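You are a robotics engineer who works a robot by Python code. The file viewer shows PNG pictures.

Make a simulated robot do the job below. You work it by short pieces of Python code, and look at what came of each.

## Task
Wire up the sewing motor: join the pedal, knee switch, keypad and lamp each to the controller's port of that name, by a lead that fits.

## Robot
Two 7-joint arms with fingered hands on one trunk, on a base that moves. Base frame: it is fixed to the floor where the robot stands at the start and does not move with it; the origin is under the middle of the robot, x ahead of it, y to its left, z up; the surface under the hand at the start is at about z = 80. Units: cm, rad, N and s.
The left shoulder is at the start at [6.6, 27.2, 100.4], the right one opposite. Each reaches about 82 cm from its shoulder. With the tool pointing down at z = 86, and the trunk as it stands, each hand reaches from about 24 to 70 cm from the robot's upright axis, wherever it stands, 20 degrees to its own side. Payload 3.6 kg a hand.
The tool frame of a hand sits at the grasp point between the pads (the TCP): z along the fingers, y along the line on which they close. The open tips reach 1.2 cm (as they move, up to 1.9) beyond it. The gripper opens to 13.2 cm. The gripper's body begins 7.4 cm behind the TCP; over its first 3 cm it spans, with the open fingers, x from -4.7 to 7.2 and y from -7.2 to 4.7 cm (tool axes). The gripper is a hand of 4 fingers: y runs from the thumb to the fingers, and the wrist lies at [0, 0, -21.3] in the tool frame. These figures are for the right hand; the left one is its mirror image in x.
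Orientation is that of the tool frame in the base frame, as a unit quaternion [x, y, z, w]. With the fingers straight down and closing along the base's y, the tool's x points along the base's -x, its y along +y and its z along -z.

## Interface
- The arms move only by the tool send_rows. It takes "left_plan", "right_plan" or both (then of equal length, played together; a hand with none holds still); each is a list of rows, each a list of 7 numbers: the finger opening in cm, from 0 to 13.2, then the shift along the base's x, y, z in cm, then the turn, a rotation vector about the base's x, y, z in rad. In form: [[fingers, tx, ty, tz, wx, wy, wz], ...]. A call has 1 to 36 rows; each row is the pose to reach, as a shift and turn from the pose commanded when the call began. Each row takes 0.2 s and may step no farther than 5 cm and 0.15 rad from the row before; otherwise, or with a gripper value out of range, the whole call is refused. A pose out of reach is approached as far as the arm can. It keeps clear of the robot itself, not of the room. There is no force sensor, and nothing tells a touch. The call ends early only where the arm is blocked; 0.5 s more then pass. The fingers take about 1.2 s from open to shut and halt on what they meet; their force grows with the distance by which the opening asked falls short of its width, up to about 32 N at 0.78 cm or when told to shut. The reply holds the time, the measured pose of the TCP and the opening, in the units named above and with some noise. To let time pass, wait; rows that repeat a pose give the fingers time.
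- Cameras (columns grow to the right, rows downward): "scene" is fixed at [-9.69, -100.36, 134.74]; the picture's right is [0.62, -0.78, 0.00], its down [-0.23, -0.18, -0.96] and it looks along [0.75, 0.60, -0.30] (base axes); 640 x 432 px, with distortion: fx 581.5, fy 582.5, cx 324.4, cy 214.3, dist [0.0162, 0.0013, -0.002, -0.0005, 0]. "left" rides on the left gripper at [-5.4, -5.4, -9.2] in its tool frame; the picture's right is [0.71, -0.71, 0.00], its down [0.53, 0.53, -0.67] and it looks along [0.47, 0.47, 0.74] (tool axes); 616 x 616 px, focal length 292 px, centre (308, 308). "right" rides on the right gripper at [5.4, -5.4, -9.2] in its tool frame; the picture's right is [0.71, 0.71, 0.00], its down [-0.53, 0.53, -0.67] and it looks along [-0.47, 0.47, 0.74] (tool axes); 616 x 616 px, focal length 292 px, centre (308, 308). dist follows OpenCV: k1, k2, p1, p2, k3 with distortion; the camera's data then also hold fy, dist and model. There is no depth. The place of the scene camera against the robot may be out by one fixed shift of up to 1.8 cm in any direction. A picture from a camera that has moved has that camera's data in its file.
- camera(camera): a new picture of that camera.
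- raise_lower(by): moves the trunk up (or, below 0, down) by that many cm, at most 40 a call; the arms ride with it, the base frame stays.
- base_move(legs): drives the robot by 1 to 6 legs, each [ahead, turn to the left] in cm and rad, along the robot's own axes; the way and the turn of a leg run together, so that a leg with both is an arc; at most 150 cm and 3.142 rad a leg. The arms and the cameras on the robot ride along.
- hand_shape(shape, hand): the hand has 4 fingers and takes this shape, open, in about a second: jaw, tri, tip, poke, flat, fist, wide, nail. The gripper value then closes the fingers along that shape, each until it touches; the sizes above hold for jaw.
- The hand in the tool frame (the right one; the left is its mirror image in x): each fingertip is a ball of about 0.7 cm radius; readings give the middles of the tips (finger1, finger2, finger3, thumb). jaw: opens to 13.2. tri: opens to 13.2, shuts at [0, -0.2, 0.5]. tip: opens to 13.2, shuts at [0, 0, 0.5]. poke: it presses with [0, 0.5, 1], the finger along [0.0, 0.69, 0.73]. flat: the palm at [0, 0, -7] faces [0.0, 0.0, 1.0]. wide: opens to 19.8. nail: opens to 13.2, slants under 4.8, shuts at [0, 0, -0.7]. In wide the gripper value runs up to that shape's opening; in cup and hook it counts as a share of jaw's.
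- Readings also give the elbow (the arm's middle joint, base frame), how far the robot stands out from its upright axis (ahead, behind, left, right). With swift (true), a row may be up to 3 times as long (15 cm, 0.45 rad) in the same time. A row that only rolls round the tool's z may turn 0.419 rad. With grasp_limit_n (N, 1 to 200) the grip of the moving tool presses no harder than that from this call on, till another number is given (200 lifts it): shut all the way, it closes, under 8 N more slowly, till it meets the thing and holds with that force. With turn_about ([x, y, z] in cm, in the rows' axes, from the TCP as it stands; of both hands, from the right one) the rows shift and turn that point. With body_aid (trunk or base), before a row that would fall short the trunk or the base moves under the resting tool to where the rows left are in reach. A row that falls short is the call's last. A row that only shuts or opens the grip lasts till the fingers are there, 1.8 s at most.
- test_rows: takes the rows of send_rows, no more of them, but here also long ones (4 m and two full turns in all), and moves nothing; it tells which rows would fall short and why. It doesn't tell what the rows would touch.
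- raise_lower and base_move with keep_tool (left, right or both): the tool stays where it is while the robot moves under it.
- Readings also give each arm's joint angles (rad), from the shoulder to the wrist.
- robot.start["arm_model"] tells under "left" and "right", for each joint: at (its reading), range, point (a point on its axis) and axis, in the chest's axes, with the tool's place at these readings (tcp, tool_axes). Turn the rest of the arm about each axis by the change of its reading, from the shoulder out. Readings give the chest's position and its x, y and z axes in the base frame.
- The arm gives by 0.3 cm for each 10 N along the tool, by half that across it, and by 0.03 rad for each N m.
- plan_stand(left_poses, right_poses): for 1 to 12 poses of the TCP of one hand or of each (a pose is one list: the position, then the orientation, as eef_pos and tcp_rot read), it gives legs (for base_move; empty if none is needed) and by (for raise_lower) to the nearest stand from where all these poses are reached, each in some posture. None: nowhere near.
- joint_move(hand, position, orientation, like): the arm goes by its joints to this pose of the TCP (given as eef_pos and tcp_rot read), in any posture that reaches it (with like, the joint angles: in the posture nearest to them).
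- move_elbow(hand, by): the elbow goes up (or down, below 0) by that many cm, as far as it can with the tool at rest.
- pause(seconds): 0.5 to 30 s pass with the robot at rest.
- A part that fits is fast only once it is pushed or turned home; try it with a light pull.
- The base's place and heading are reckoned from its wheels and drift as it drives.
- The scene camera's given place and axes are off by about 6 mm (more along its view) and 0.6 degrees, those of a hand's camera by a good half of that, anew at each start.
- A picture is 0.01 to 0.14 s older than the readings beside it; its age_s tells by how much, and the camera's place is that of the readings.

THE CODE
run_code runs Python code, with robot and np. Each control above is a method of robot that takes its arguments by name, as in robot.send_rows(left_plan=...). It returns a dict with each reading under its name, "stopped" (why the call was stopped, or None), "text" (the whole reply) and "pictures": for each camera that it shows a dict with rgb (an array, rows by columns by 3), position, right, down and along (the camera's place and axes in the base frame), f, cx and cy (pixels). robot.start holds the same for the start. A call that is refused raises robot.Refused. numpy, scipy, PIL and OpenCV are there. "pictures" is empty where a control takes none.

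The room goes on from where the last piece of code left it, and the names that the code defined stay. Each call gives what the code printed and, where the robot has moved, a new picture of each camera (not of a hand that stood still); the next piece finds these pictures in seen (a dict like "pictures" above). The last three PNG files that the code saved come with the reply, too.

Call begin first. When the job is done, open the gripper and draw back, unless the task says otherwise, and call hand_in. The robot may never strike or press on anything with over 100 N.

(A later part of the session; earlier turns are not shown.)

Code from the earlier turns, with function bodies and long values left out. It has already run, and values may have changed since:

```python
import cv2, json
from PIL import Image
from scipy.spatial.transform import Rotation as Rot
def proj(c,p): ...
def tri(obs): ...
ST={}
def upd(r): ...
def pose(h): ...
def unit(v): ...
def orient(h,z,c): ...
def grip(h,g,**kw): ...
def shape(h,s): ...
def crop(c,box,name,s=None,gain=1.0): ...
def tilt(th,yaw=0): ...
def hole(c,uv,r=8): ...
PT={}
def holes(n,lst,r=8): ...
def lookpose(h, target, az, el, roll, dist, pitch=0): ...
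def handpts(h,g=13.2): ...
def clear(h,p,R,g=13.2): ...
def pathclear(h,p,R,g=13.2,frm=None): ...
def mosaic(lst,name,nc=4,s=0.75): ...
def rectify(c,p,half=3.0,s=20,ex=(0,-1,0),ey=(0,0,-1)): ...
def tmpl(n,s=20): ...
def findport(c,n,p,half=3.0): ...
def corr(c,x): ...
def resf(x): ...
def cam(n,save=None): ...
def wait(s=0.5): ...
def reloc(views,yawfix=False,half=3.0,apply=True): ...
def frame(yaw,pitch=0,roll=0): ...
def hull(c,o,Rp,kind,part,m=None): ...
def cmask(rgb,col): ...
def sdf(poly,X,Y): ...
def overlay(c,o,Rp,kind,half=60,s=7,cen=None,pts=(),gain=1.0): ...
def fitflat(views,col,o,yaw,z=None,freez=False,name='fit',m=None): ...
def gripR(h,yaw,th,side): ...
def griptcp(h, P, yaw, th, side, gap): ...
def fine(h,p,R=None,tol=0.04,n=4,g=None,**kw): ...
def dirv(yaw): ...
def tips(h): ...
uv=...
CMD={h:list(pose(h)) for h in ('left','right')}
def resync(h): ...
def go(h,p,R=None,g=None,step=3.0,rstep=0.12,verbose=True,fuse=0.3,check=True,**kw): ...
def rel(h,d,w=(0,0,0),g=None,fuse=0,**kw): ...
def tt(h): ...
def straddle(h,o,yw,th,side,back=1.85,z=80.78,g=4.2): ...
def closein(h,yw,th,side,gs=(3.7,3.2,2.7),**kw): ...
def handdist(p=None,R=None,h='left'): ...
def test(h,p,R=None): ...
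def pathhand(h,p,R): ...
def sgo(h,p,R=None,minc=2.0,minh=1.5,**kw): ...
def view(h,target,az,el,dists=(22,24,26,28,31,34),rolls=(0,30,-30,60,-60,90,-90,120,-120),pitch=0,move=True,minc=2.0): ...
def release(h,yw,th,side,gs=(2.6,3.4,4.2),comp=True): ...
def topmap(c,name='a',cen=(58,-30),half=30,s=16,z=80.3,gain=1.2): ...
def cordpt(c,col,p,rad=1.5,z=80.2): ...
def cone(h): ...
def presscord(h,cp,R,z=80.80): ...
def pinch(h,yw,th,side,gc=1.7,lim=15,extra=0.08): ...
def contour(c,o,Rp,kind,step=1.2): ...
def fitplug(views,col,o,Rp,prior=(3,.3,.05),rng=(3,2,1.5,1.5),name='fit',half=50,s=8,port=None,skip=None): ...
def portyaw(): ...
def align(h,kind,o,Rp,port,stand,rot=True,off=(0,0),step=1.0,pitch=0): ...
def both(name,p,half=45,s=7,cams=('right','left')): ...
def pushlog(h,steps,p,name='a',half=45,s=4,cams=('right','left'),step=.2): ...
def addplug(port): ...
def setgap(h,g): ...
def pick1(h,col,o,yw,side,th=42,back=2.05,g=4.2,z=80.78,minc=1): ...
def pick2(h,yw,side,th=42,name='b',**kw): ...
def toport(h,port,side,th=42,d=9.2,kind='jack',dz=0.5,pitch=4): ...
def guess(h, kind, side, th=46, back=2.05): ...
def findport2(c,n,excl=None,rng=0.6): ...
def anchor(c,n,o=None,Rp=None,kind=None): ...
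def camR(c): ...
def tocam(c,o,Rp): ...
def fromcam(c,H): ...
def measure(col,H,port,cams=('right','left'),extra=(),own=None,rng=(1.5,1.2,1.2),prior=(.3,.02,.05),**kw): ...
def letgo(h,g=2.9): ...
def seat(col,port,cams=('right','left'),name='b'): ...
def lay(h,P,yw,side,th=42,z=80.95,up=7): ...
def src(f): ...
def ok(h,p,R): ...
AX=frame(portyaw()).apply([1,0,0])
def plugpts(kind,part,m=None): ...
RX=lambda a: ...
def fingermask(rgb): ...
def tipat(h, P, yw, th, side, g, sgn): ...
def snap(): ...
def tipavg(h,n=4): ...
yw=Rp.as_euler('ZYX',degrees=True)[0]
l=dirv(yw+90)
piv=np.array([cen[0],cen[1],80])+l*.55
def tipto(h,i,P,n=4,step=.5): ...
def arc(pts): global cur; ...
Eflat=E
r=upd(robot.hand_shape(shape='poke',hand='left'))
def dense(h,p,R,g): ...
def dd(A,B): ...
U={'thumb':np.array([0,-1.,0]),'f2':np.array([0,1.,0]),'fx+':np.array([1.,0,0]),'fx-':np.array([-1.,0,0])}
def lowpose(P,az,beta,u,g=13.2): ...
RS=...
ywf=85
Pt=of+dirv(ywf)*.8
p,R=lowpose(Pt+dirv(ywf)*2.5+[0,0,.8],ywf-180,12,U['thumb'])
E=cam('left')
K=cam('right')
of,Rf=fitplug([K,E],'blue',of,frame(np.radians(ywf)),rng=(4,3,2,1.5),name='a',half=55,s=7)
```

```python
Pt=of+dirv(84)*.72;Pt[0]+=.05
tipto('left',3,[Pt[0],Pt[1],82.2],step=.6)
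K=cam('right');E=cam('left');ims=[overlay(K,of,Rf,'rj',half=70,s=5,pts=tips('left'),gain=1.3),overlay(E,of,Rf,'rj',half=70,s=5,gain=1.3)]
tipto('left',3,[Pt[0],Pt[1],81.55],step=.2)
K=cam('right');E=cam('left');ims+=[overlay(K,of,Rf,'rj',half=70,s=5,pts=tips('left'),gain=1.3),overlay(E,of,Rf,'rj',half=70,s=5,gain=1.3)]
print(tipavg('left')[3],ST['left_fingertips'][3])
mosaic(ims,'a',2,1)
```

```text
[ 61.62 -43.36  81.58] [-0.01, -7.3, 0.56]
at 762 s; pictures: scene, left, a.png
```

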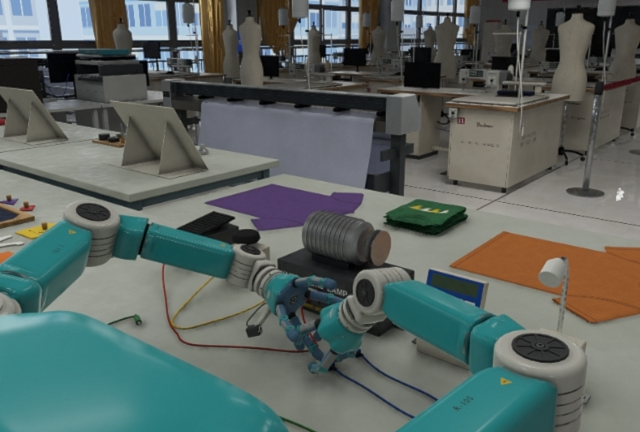

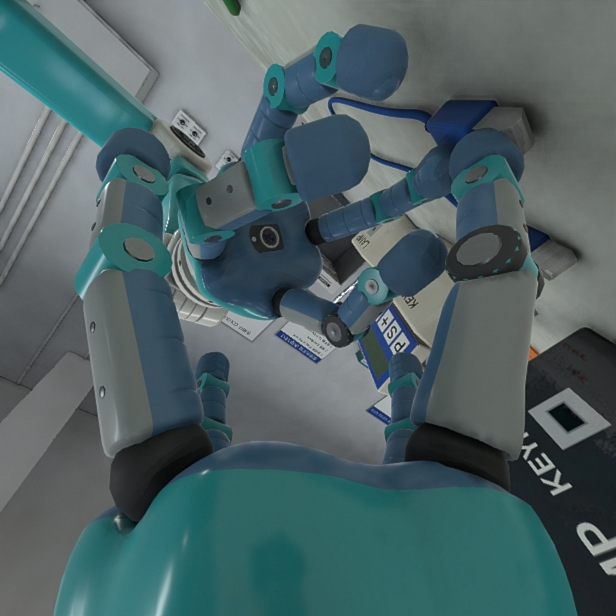

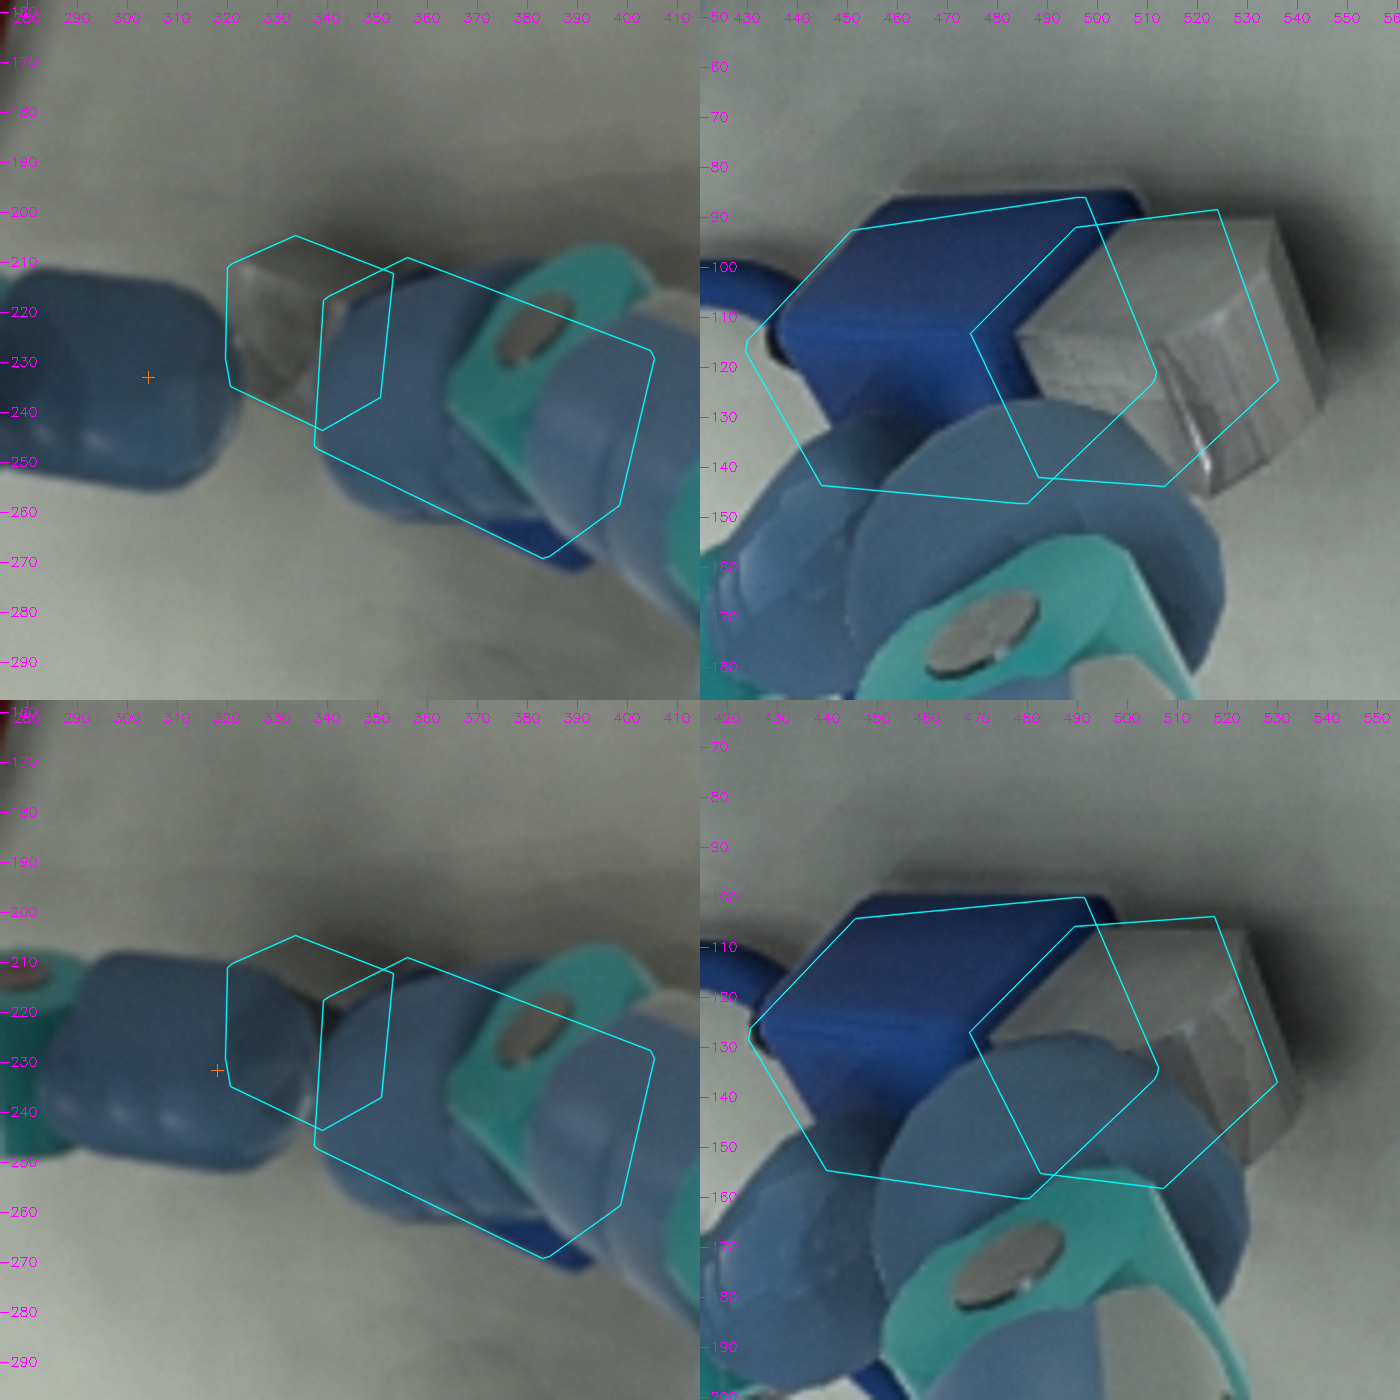

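```python
rel('left',[0,0,-.17],step=.1,verbose=False)
ims=[]
def snap2():
    K=cam('right');E=cam('left');ims.append(overlay(K,of,None,None,half=70,s=4,gain=1.3,cen=(350,230)));ims.append(overlay(E,of,None,None,half=70,s=4,gain=1.3,cen=(480,130)));return K,E
snap2()
rel('right',[0,0,.45],step=.15,verbose=False);snap2()
rel('right',-dirv(84)*.5+[0,0,.3],step=.3,verbose=False);K,E=snap2()
mosaic(ims[0::2]+ims[1::2],'a',3,1)
print(tips('left')[3],tips('right'))
```

```text
[ 61.7  -43.38  81.73] [[ 61.9  -45.86  82.6 ]
 [ 58.09 -45.45  82.68]
 [ 58.31 -42.58  85.24]
 [ 62.31 -43.01  85.21]]
at 765 s; pictures: scene, right, a.png
```

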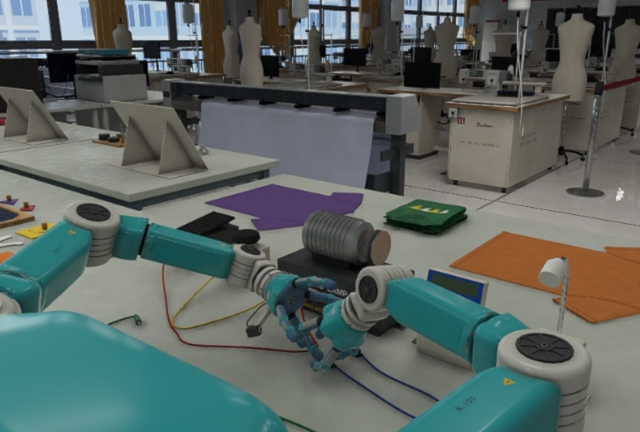

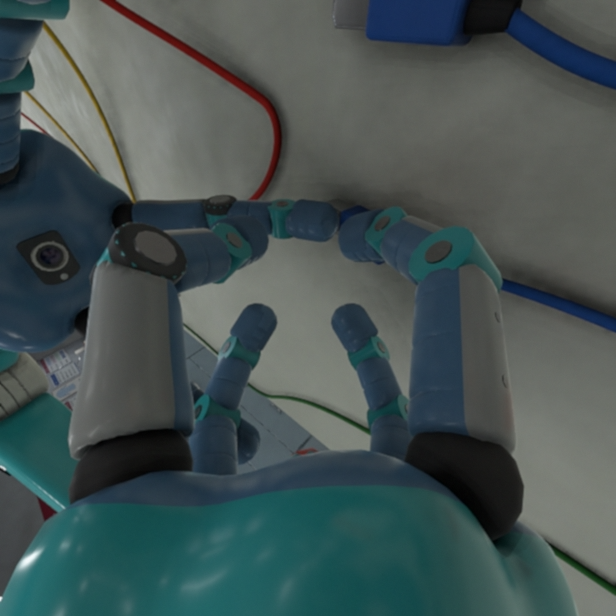

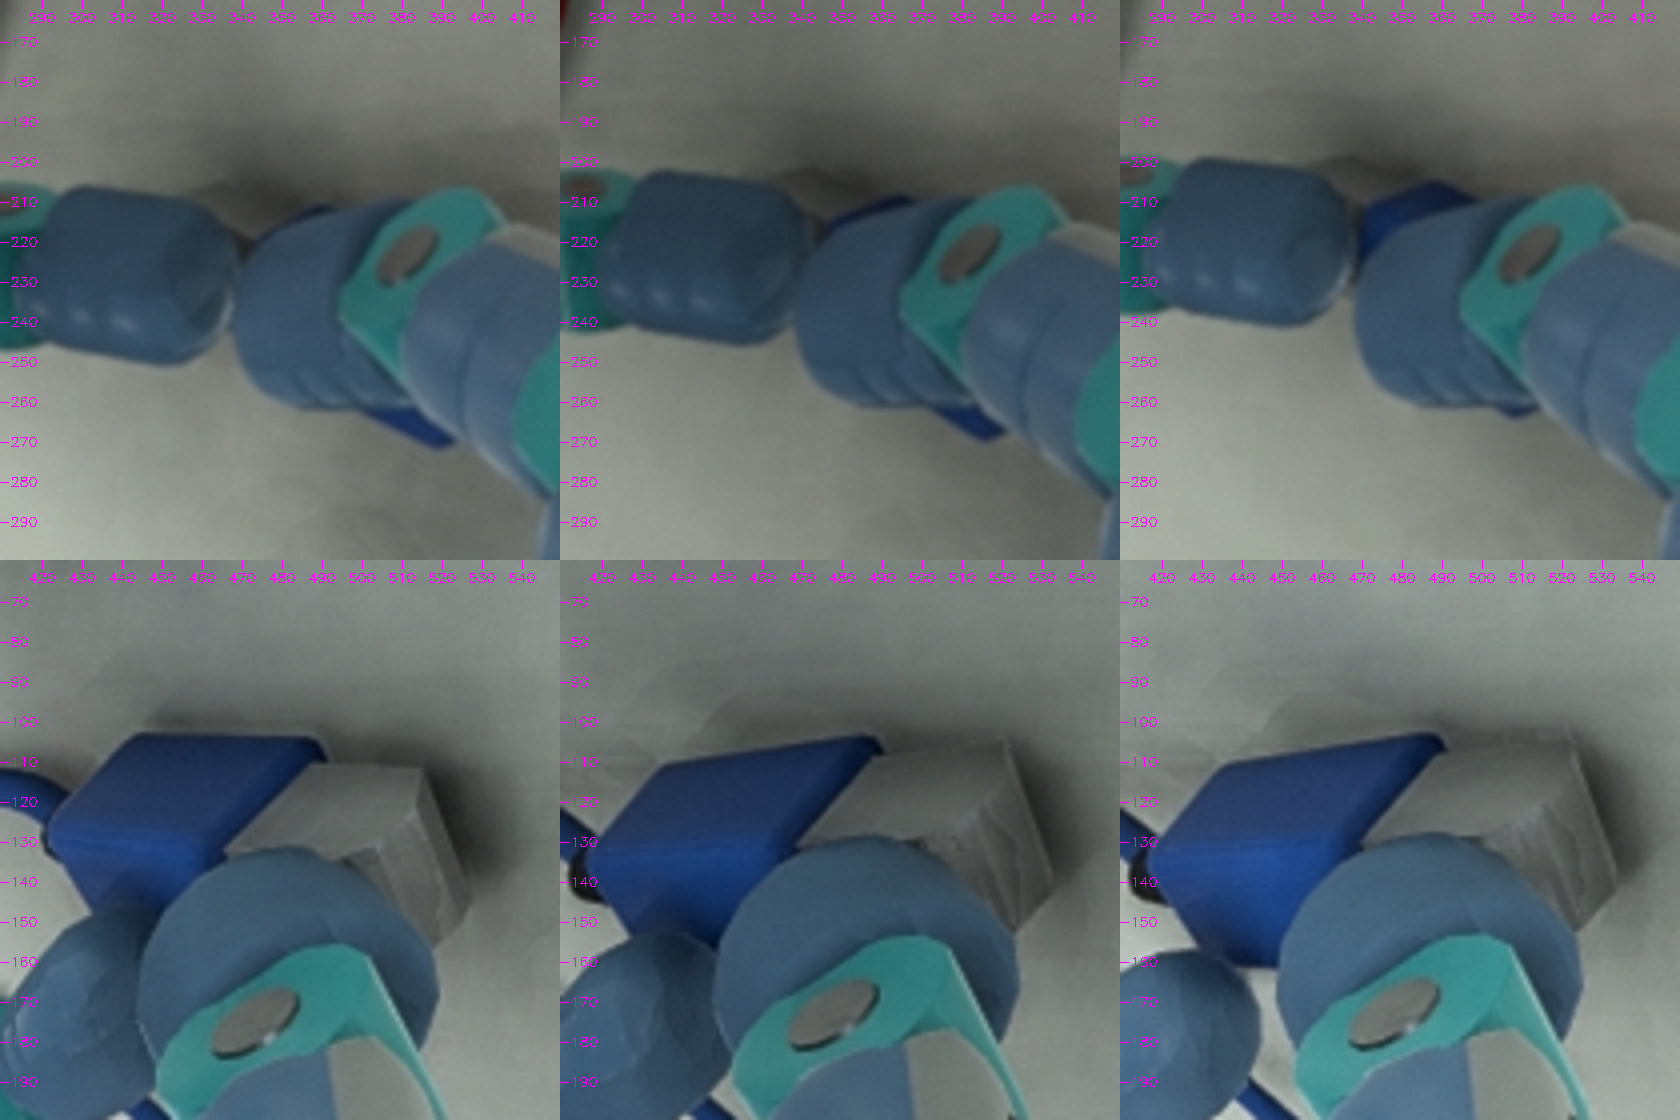

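```python
h='right';yw=84;of=np.array([61.58,-44.2,80.55]);P=of-dirv(yw)*1.95
for z in (82.6,81.6,81.1):
    p,R=griptcp(h,[P[0],P[1],z],yw,42,'R',4.2)
    print(dd(dense('left',*CMD['left'],13.2),dense(h,p,R,4.2)));go(h,p,R,step=.6,verbose=False)
t=tipavg(h);mid=t[:2].mean(0);print(t)
rel(h,np.array([P[0],P[1],80.85])-mid,step=.3,verbose=False)
ims=[];K,E=snap2();print(tipavg(h))
Rf=frame(np.radians(yw),np.radians(-8))
mosaic([overlay(K,of,Rf,'rj',half=70,s=6,gain=1.3,pts=tips(h)),overlay(E,of,Rf,'rj',half=105,s=4,gain=1.3,cen=(450,125))],'a',2,1)
```

```text
(np.float64(1.07), 12, 48)
(np.float64(1.68), 38, 36)
(np.float64(1.35), 38, 36)
[[ 63.42 -46.21  81.03]
 [ 59.6  -45.86  81.11]
 [ 59.78 -42.99  83.67]
 [ 63.78 -43.35  83.64]]
[[ 63.3  -46.44  80.78]
 [ 59.48 -46.09  80.86]
 [ 59.66 -43.22  83.42]
 [ 63.66 -43.58  83.39]]
at 768 s; pictures: scene, right, a.png
```

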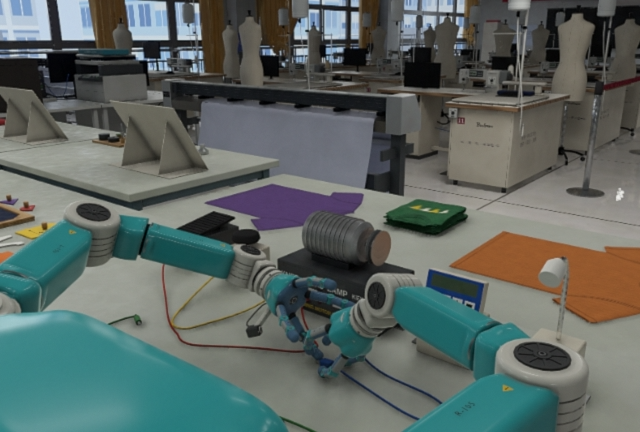

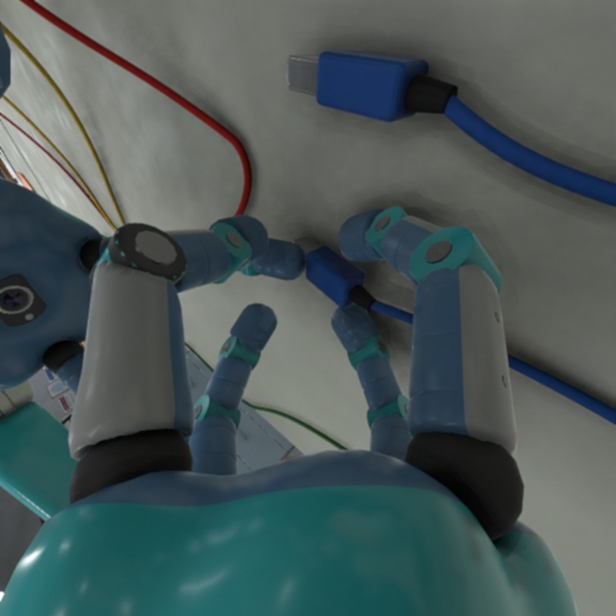

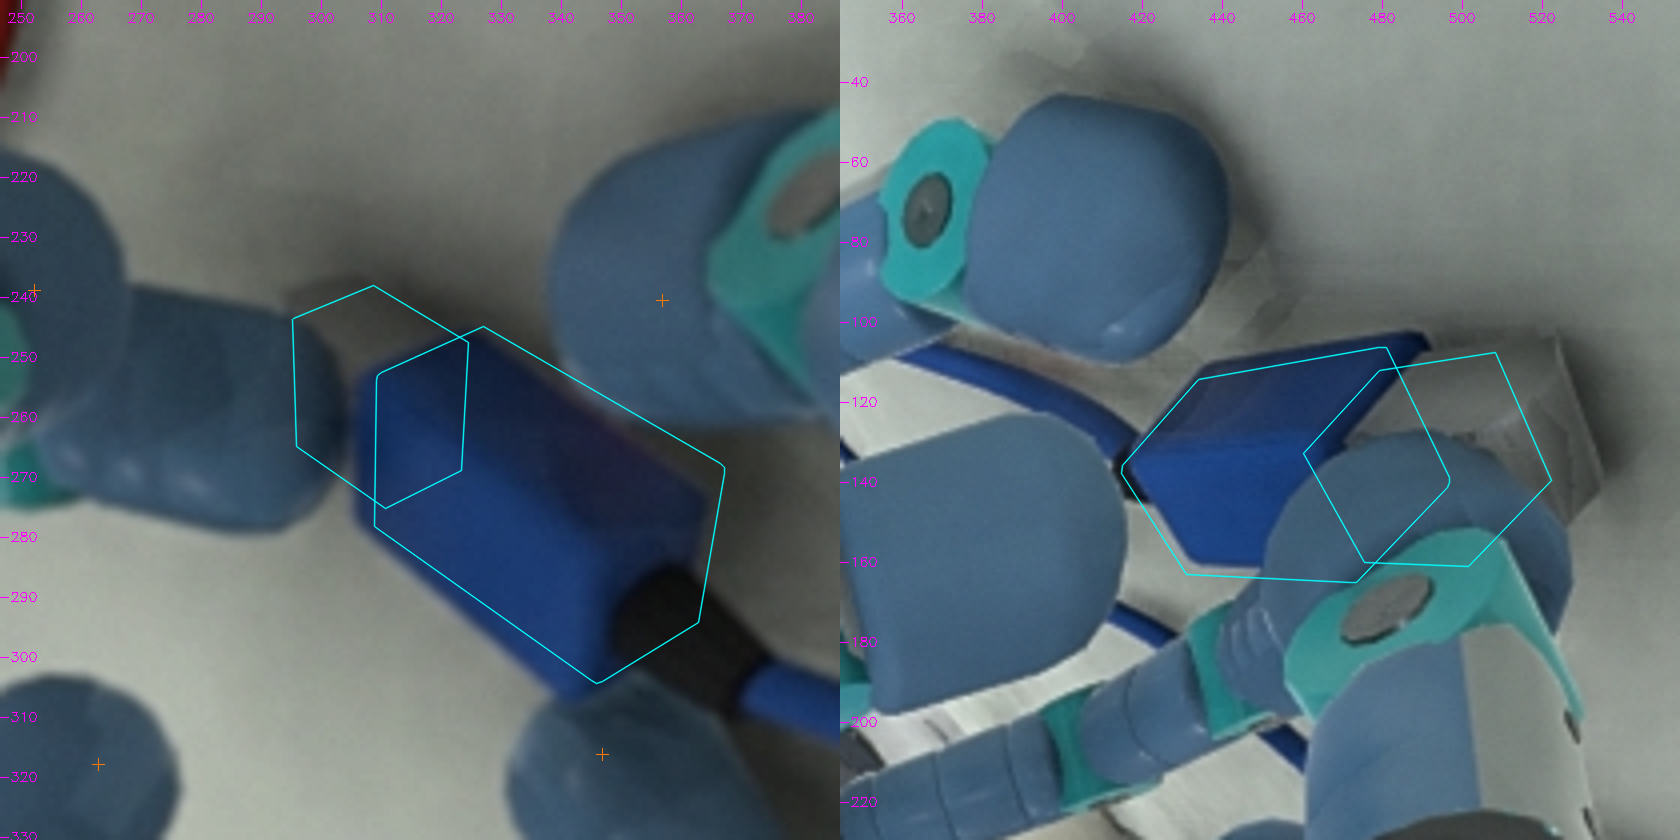

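```python
rel(h,dirv(yw)*.35,step=.2,verbose=False)
pinch(h,yw,42,'R',gc=2.1,extra=0.0)
ims=[];K,E=snap2();print(tipavg(h))
mosaic([overlay(K,of,Rf,'rj',half=70,s=6,gain=1.3,pts=tips(h)),overlay(E,of,Rf,'rj',half=105,s=4,gain=1.3,cen=(450,125))],'a',2,1)
```

```text
pre [ 2.22  0.01  0.47  0.01  2.19  0.53 -2.21  0.02  0.44 -0.02 -2.26  0.51] [80.74 80.7  82.85 82.85]
shut [ 1.74  0.    0.45  0.02  1.52  0.44 -0.63  0.07  0.56 -0.02 -0.44  0.33] [80.94 81.04 81.95 82.07] 0.81
[[ 62.49 -46.09  80.94]
 [ 60.22 -45.76  81.04]
 [ 60.9  -44.64  81.95]
 [ 61.67 -44.93  82.07]]
at 775 s; pictures: scene, right, a.png
```

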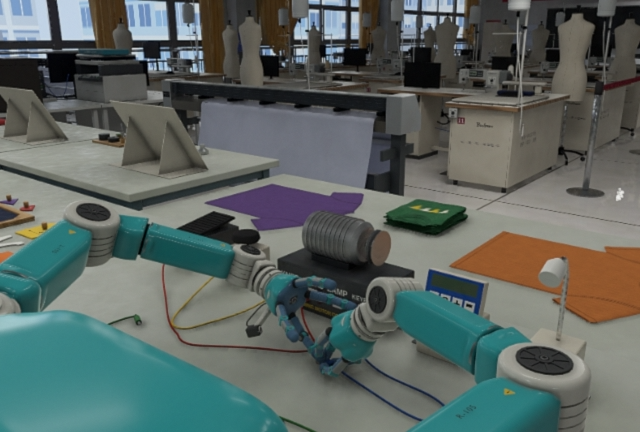

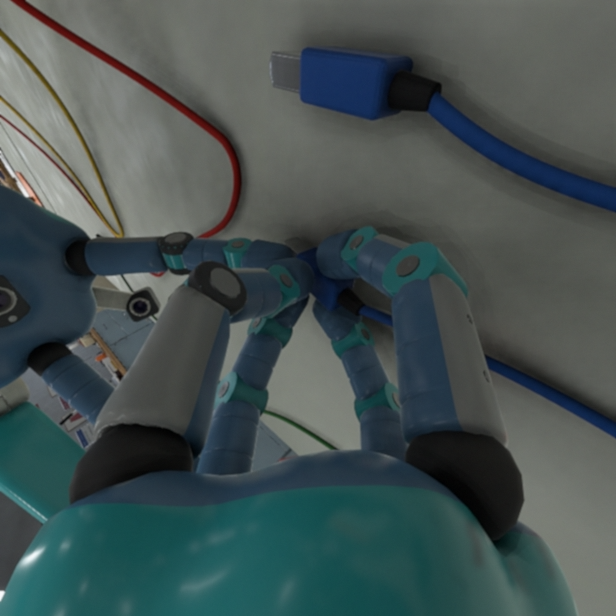

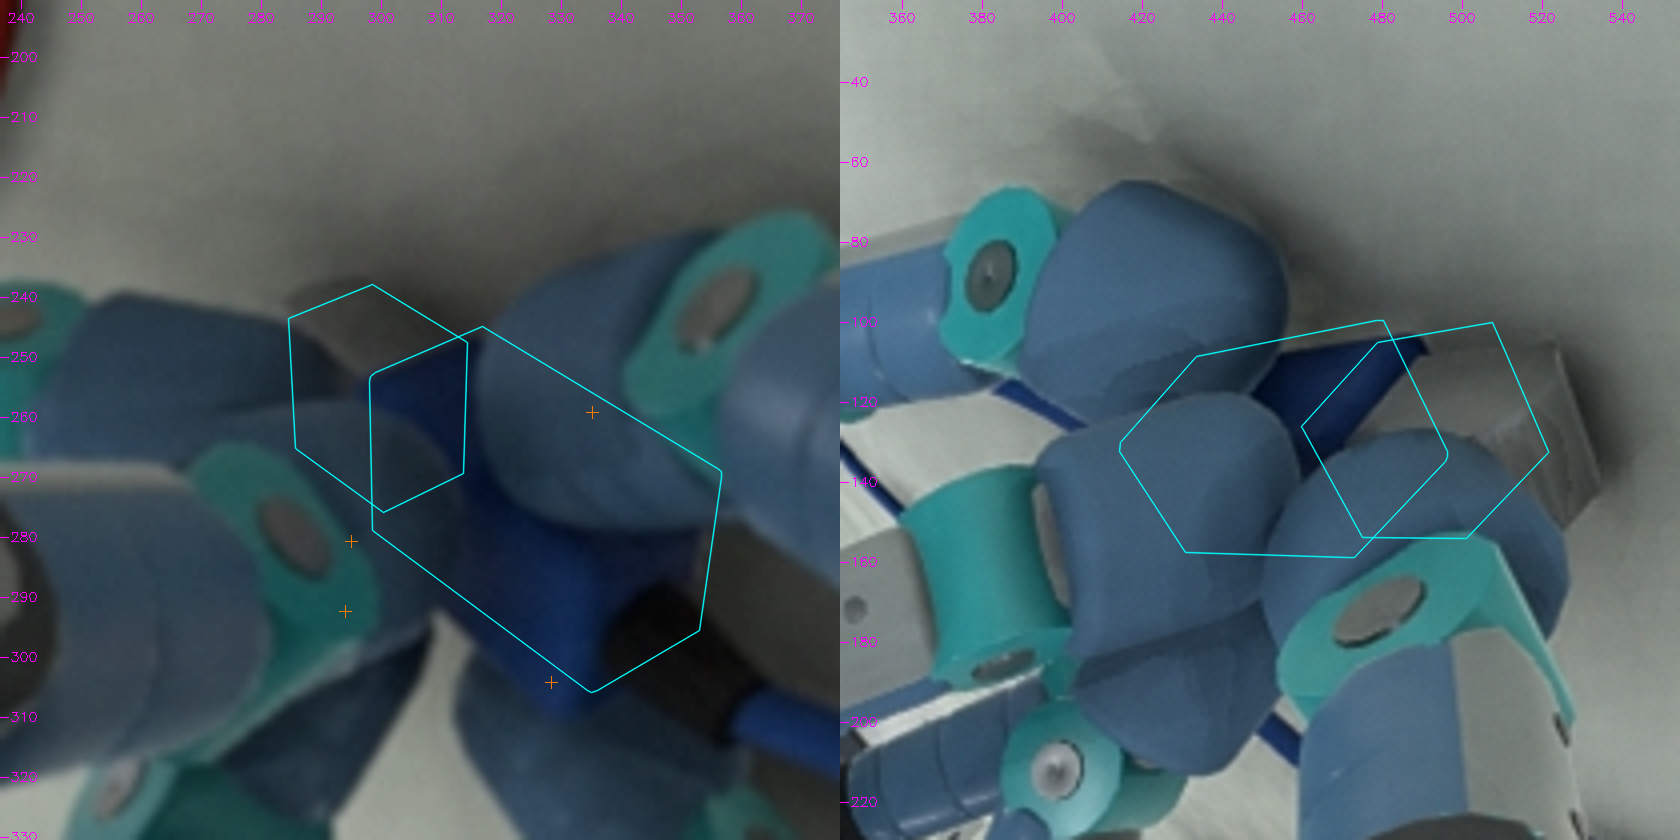

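```python
rel('left',dirv(84)*.15+[0,0,.45],step=.2,verbose=False)
rel('left',dirv(84)*2.5+[0,0,.8],step=.7,verbose=False)
ims=[];K,E=snap2()
rel('left',dirv(84)*5+[0,0,3],step=1.5,verbose=False)
rel(h,[0,0,3],step=.8);print(tt(h))
K,E=snap2()
mosaic([crop(K,(205,190,415,360),None,4),cv2.resize(E['rgb'],(680,680))],'a',2,1)
```

```text
right at [ 61.24 -45.35  84.99] err [-0.12 -0.03 -0.06] rot err 0.004 gap 0.78 j [ 1.63  0.64 -1.24  1.51  1.82 -0.89 -2.69]
[ 1.74  0.    0.45  0.02  1.52  0.44 -0.63  0.07  0.56 -0.02 -0.44  0.33]
at 780 s; pictures: scene, right, left, a.png
```

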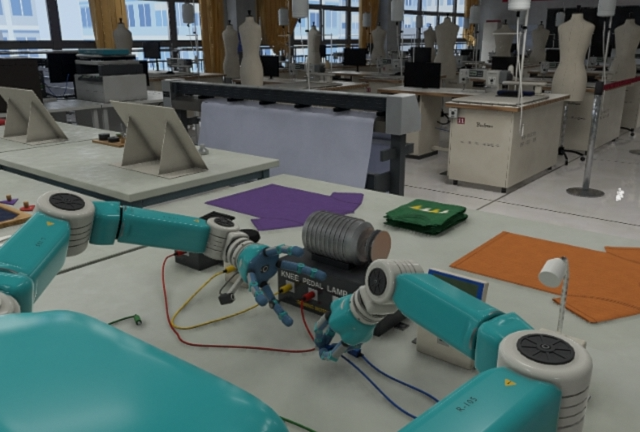

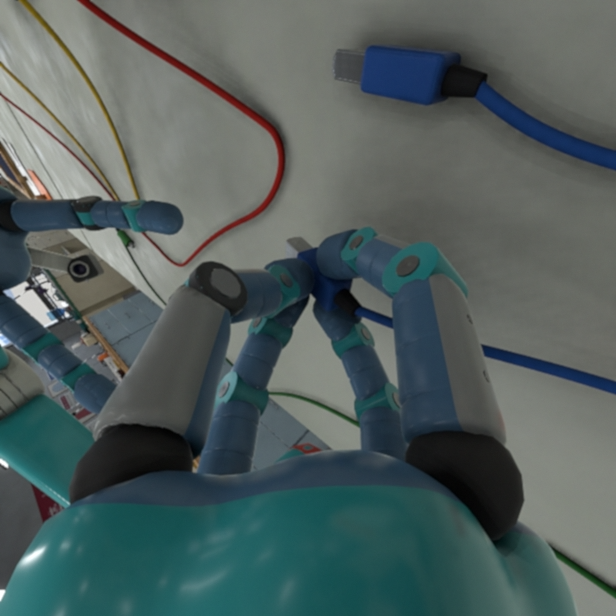

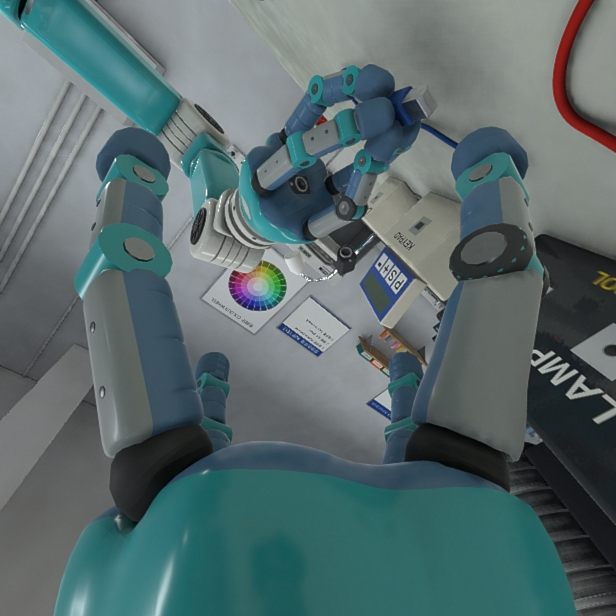

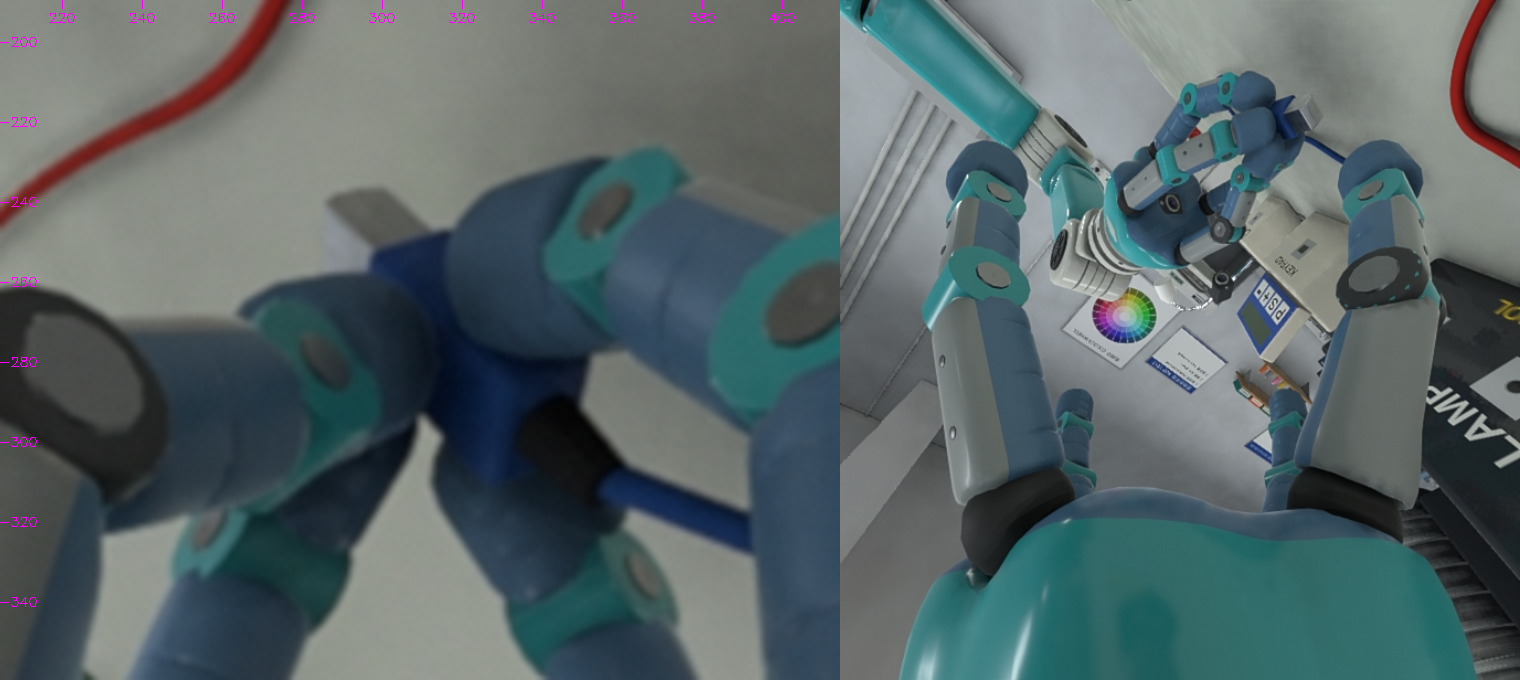

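```python
def fingermask(rgb):
    f=cv2.GaussianBlur(rgb.astype(np.float32),(0,0),.6)+3;r,g,b=f[...,0],f[...,1],f[...,2];s=r+g+b
    bl=((b-r)/s>0.085)&((b-g)/s<0.165)
    return bl|(((g-r)/s>0.12)&((b-r)/s>0.1)&((b-g)/s<0.165))
o,Rp=fitplug([K,E],'blue',of+[0,.12,3.05],frame(np.radians(85),np.radians(-9)),rng=(4,3,2,1.5),name='a',half=45,s=8,prior=(1,.3,.2))
H=tocam(K,o,Rp)
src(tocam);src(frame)
rel('left',[-2,8,3],step=2,verbose=False)
toport(h,'cKEY','R',d=13,pitch=12)
E1=view('left',PT['cKEY']-AX*6,-65,16,dists=(26,28,31,34,37))
K1=cam(h)
```

```text
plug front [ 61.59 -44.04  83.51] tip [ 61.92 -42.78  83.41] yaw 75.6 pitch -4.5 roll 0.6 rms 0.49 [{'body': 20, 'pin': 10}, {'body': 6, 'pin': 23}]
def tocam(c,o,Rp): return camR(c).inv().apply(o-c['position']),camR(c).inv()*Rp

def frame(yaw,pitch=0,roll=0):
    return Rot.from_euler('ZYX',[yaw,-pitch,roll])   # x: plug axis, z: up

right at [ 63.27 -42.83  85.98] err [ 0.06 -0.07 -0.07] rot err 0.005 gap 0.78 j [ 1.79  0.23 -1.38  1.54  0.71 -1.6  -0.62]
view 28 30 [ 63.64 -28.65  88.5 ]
at 788 s; pictures: scene, right, left, a.png
```

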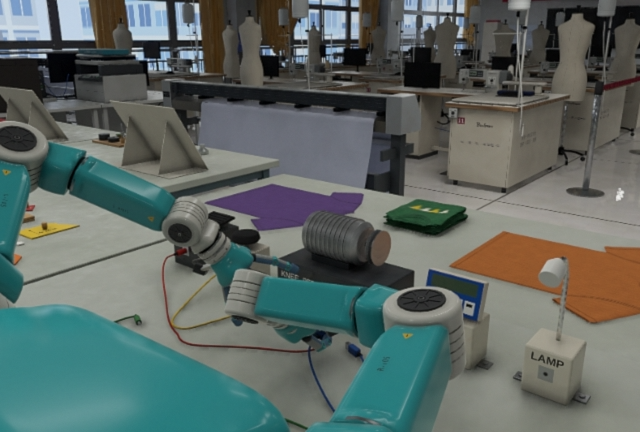

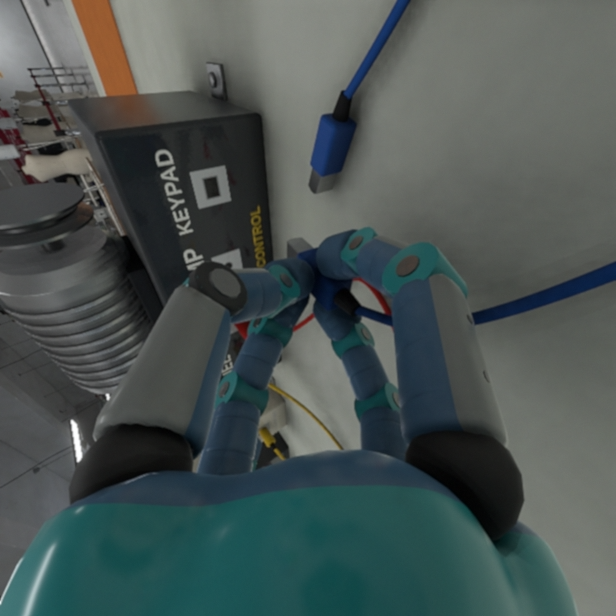

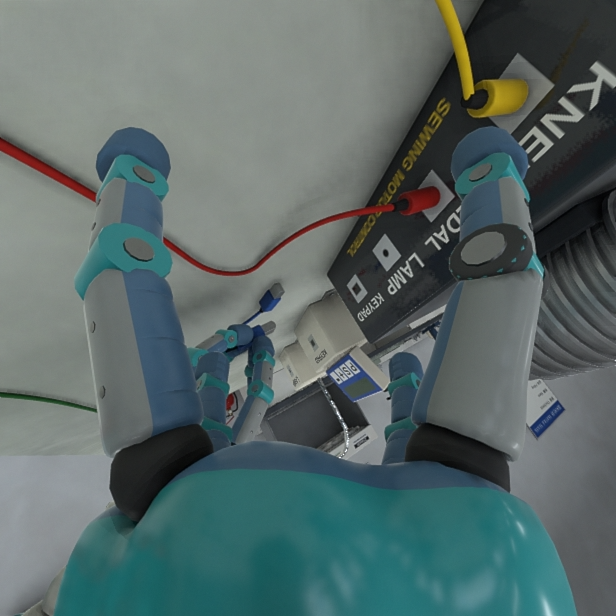

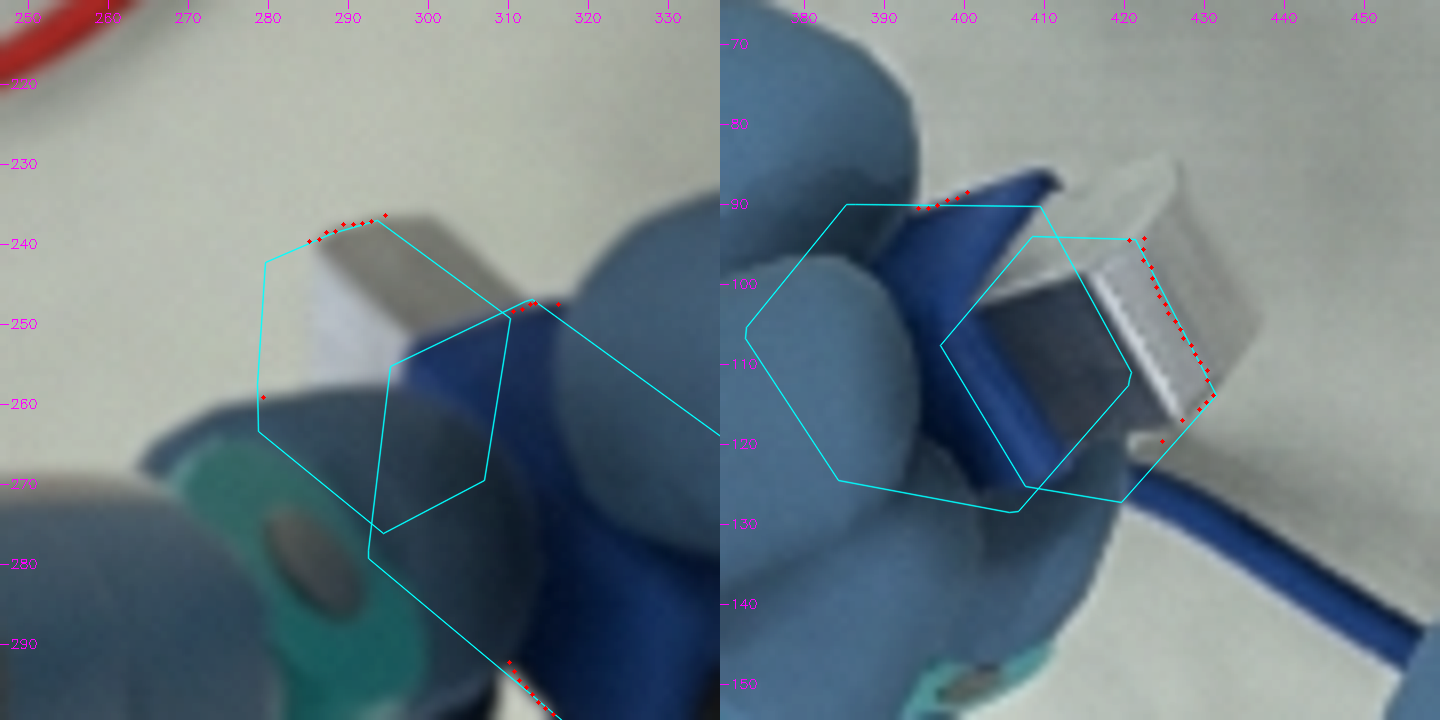

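```python
Kl,El=K,E
o,Rp=fromcam(K1,H)
E2=view('left',o,-100,15,dists=(17,19,21,23,25),minc=1.2)
K2=cam(h)
uv=proj(E2,o).astype(int)
mosaic([crop(E2,(uv[0]-45,uv[1]-45,uv[0]+45,uv[1]+45),None,10,1.4),crop(K2,(275,228,365,318),None,10,1.6)],'a',2,1)
Image.fromarray(crop(El,(380,70,450,140),None,14,1.3)).save('b.png')
```

```text
no view
Traceback (most recent call last):
  File "code119", line 5, in <module>
    uv=proj(E2,o).astype(int)
       ~~~~^^^^^^
  File "code2", line 20, in proj
    q=np.asarray(p,float)-c['position']
                          ~^^^^^^^^^^^^
TypeError: 'NoneType' object is not subscriptable
at 788 s; pictures: none, as the robot has not moved
```

```python
for az in (-120,-105,-90,-75):
    for el in (10,20,35):
        print(az,el,end=' ');view('left',o,az,el,dists=(18,20,22,25),minc=1.4,move=False)
```

```text
-120 10 no view
-120 20 no view
-120 35 no view
-105 10 no view
-105 20 no view
-105 35 view 22 30 [ 67.12 -34.77  90.37]
-90 10 no view
-90 20 view 25 30 [ 64.94 -30.48  89.02]
-90 35 view 25 30 [ 64.94 -31.97  92.09]
-75 10 no view
-75 20 view 25 30 [ 61.72 -30.85  89.02]
-75 35 view 25 60 [ 62.28 -32.33  92.22]
at 788 s; pictures: scene
```

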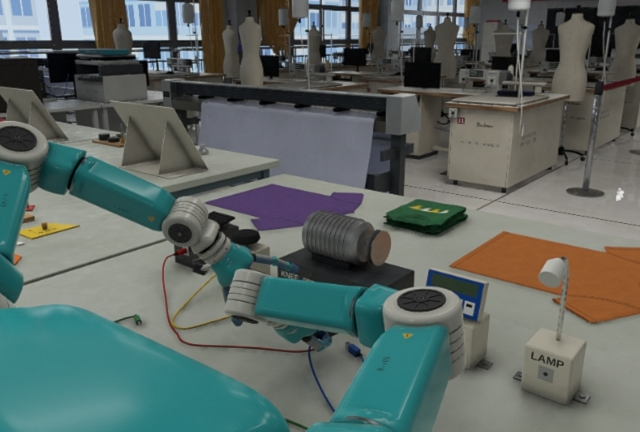

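```python
E2=view('left',o,-105,35,dists=(22,),minc=1.4)
E3=view('left',o,-90,20,dists=(25,),minc=1.4)
K2=cam(h)
def cr(c,p,half=30,s=14,g=1.4):
    uv=proj(c,p).astype(int);return crop(c,(uv[0]-half,uv[1]-half,uv[0]+half,uv[1]+half),None,s,g)
mosaic([cr(E2,o),cr(E3,o)],'a',2,1)
Image.fromarray(crop(K2,(275,228,365,318),None,11,1.7)).save('c.png')
Image.fromarray(crop(El,(380,70,450,140),None,14,1.3)).save('b.png')
```

```text
view 22 30 [ 67.12 -34.77  90.37]
view 25 30 [ 64.94 -30.48  89.02]
at 791 s; pictures: scene, left, a.png, c.png, b.png
```

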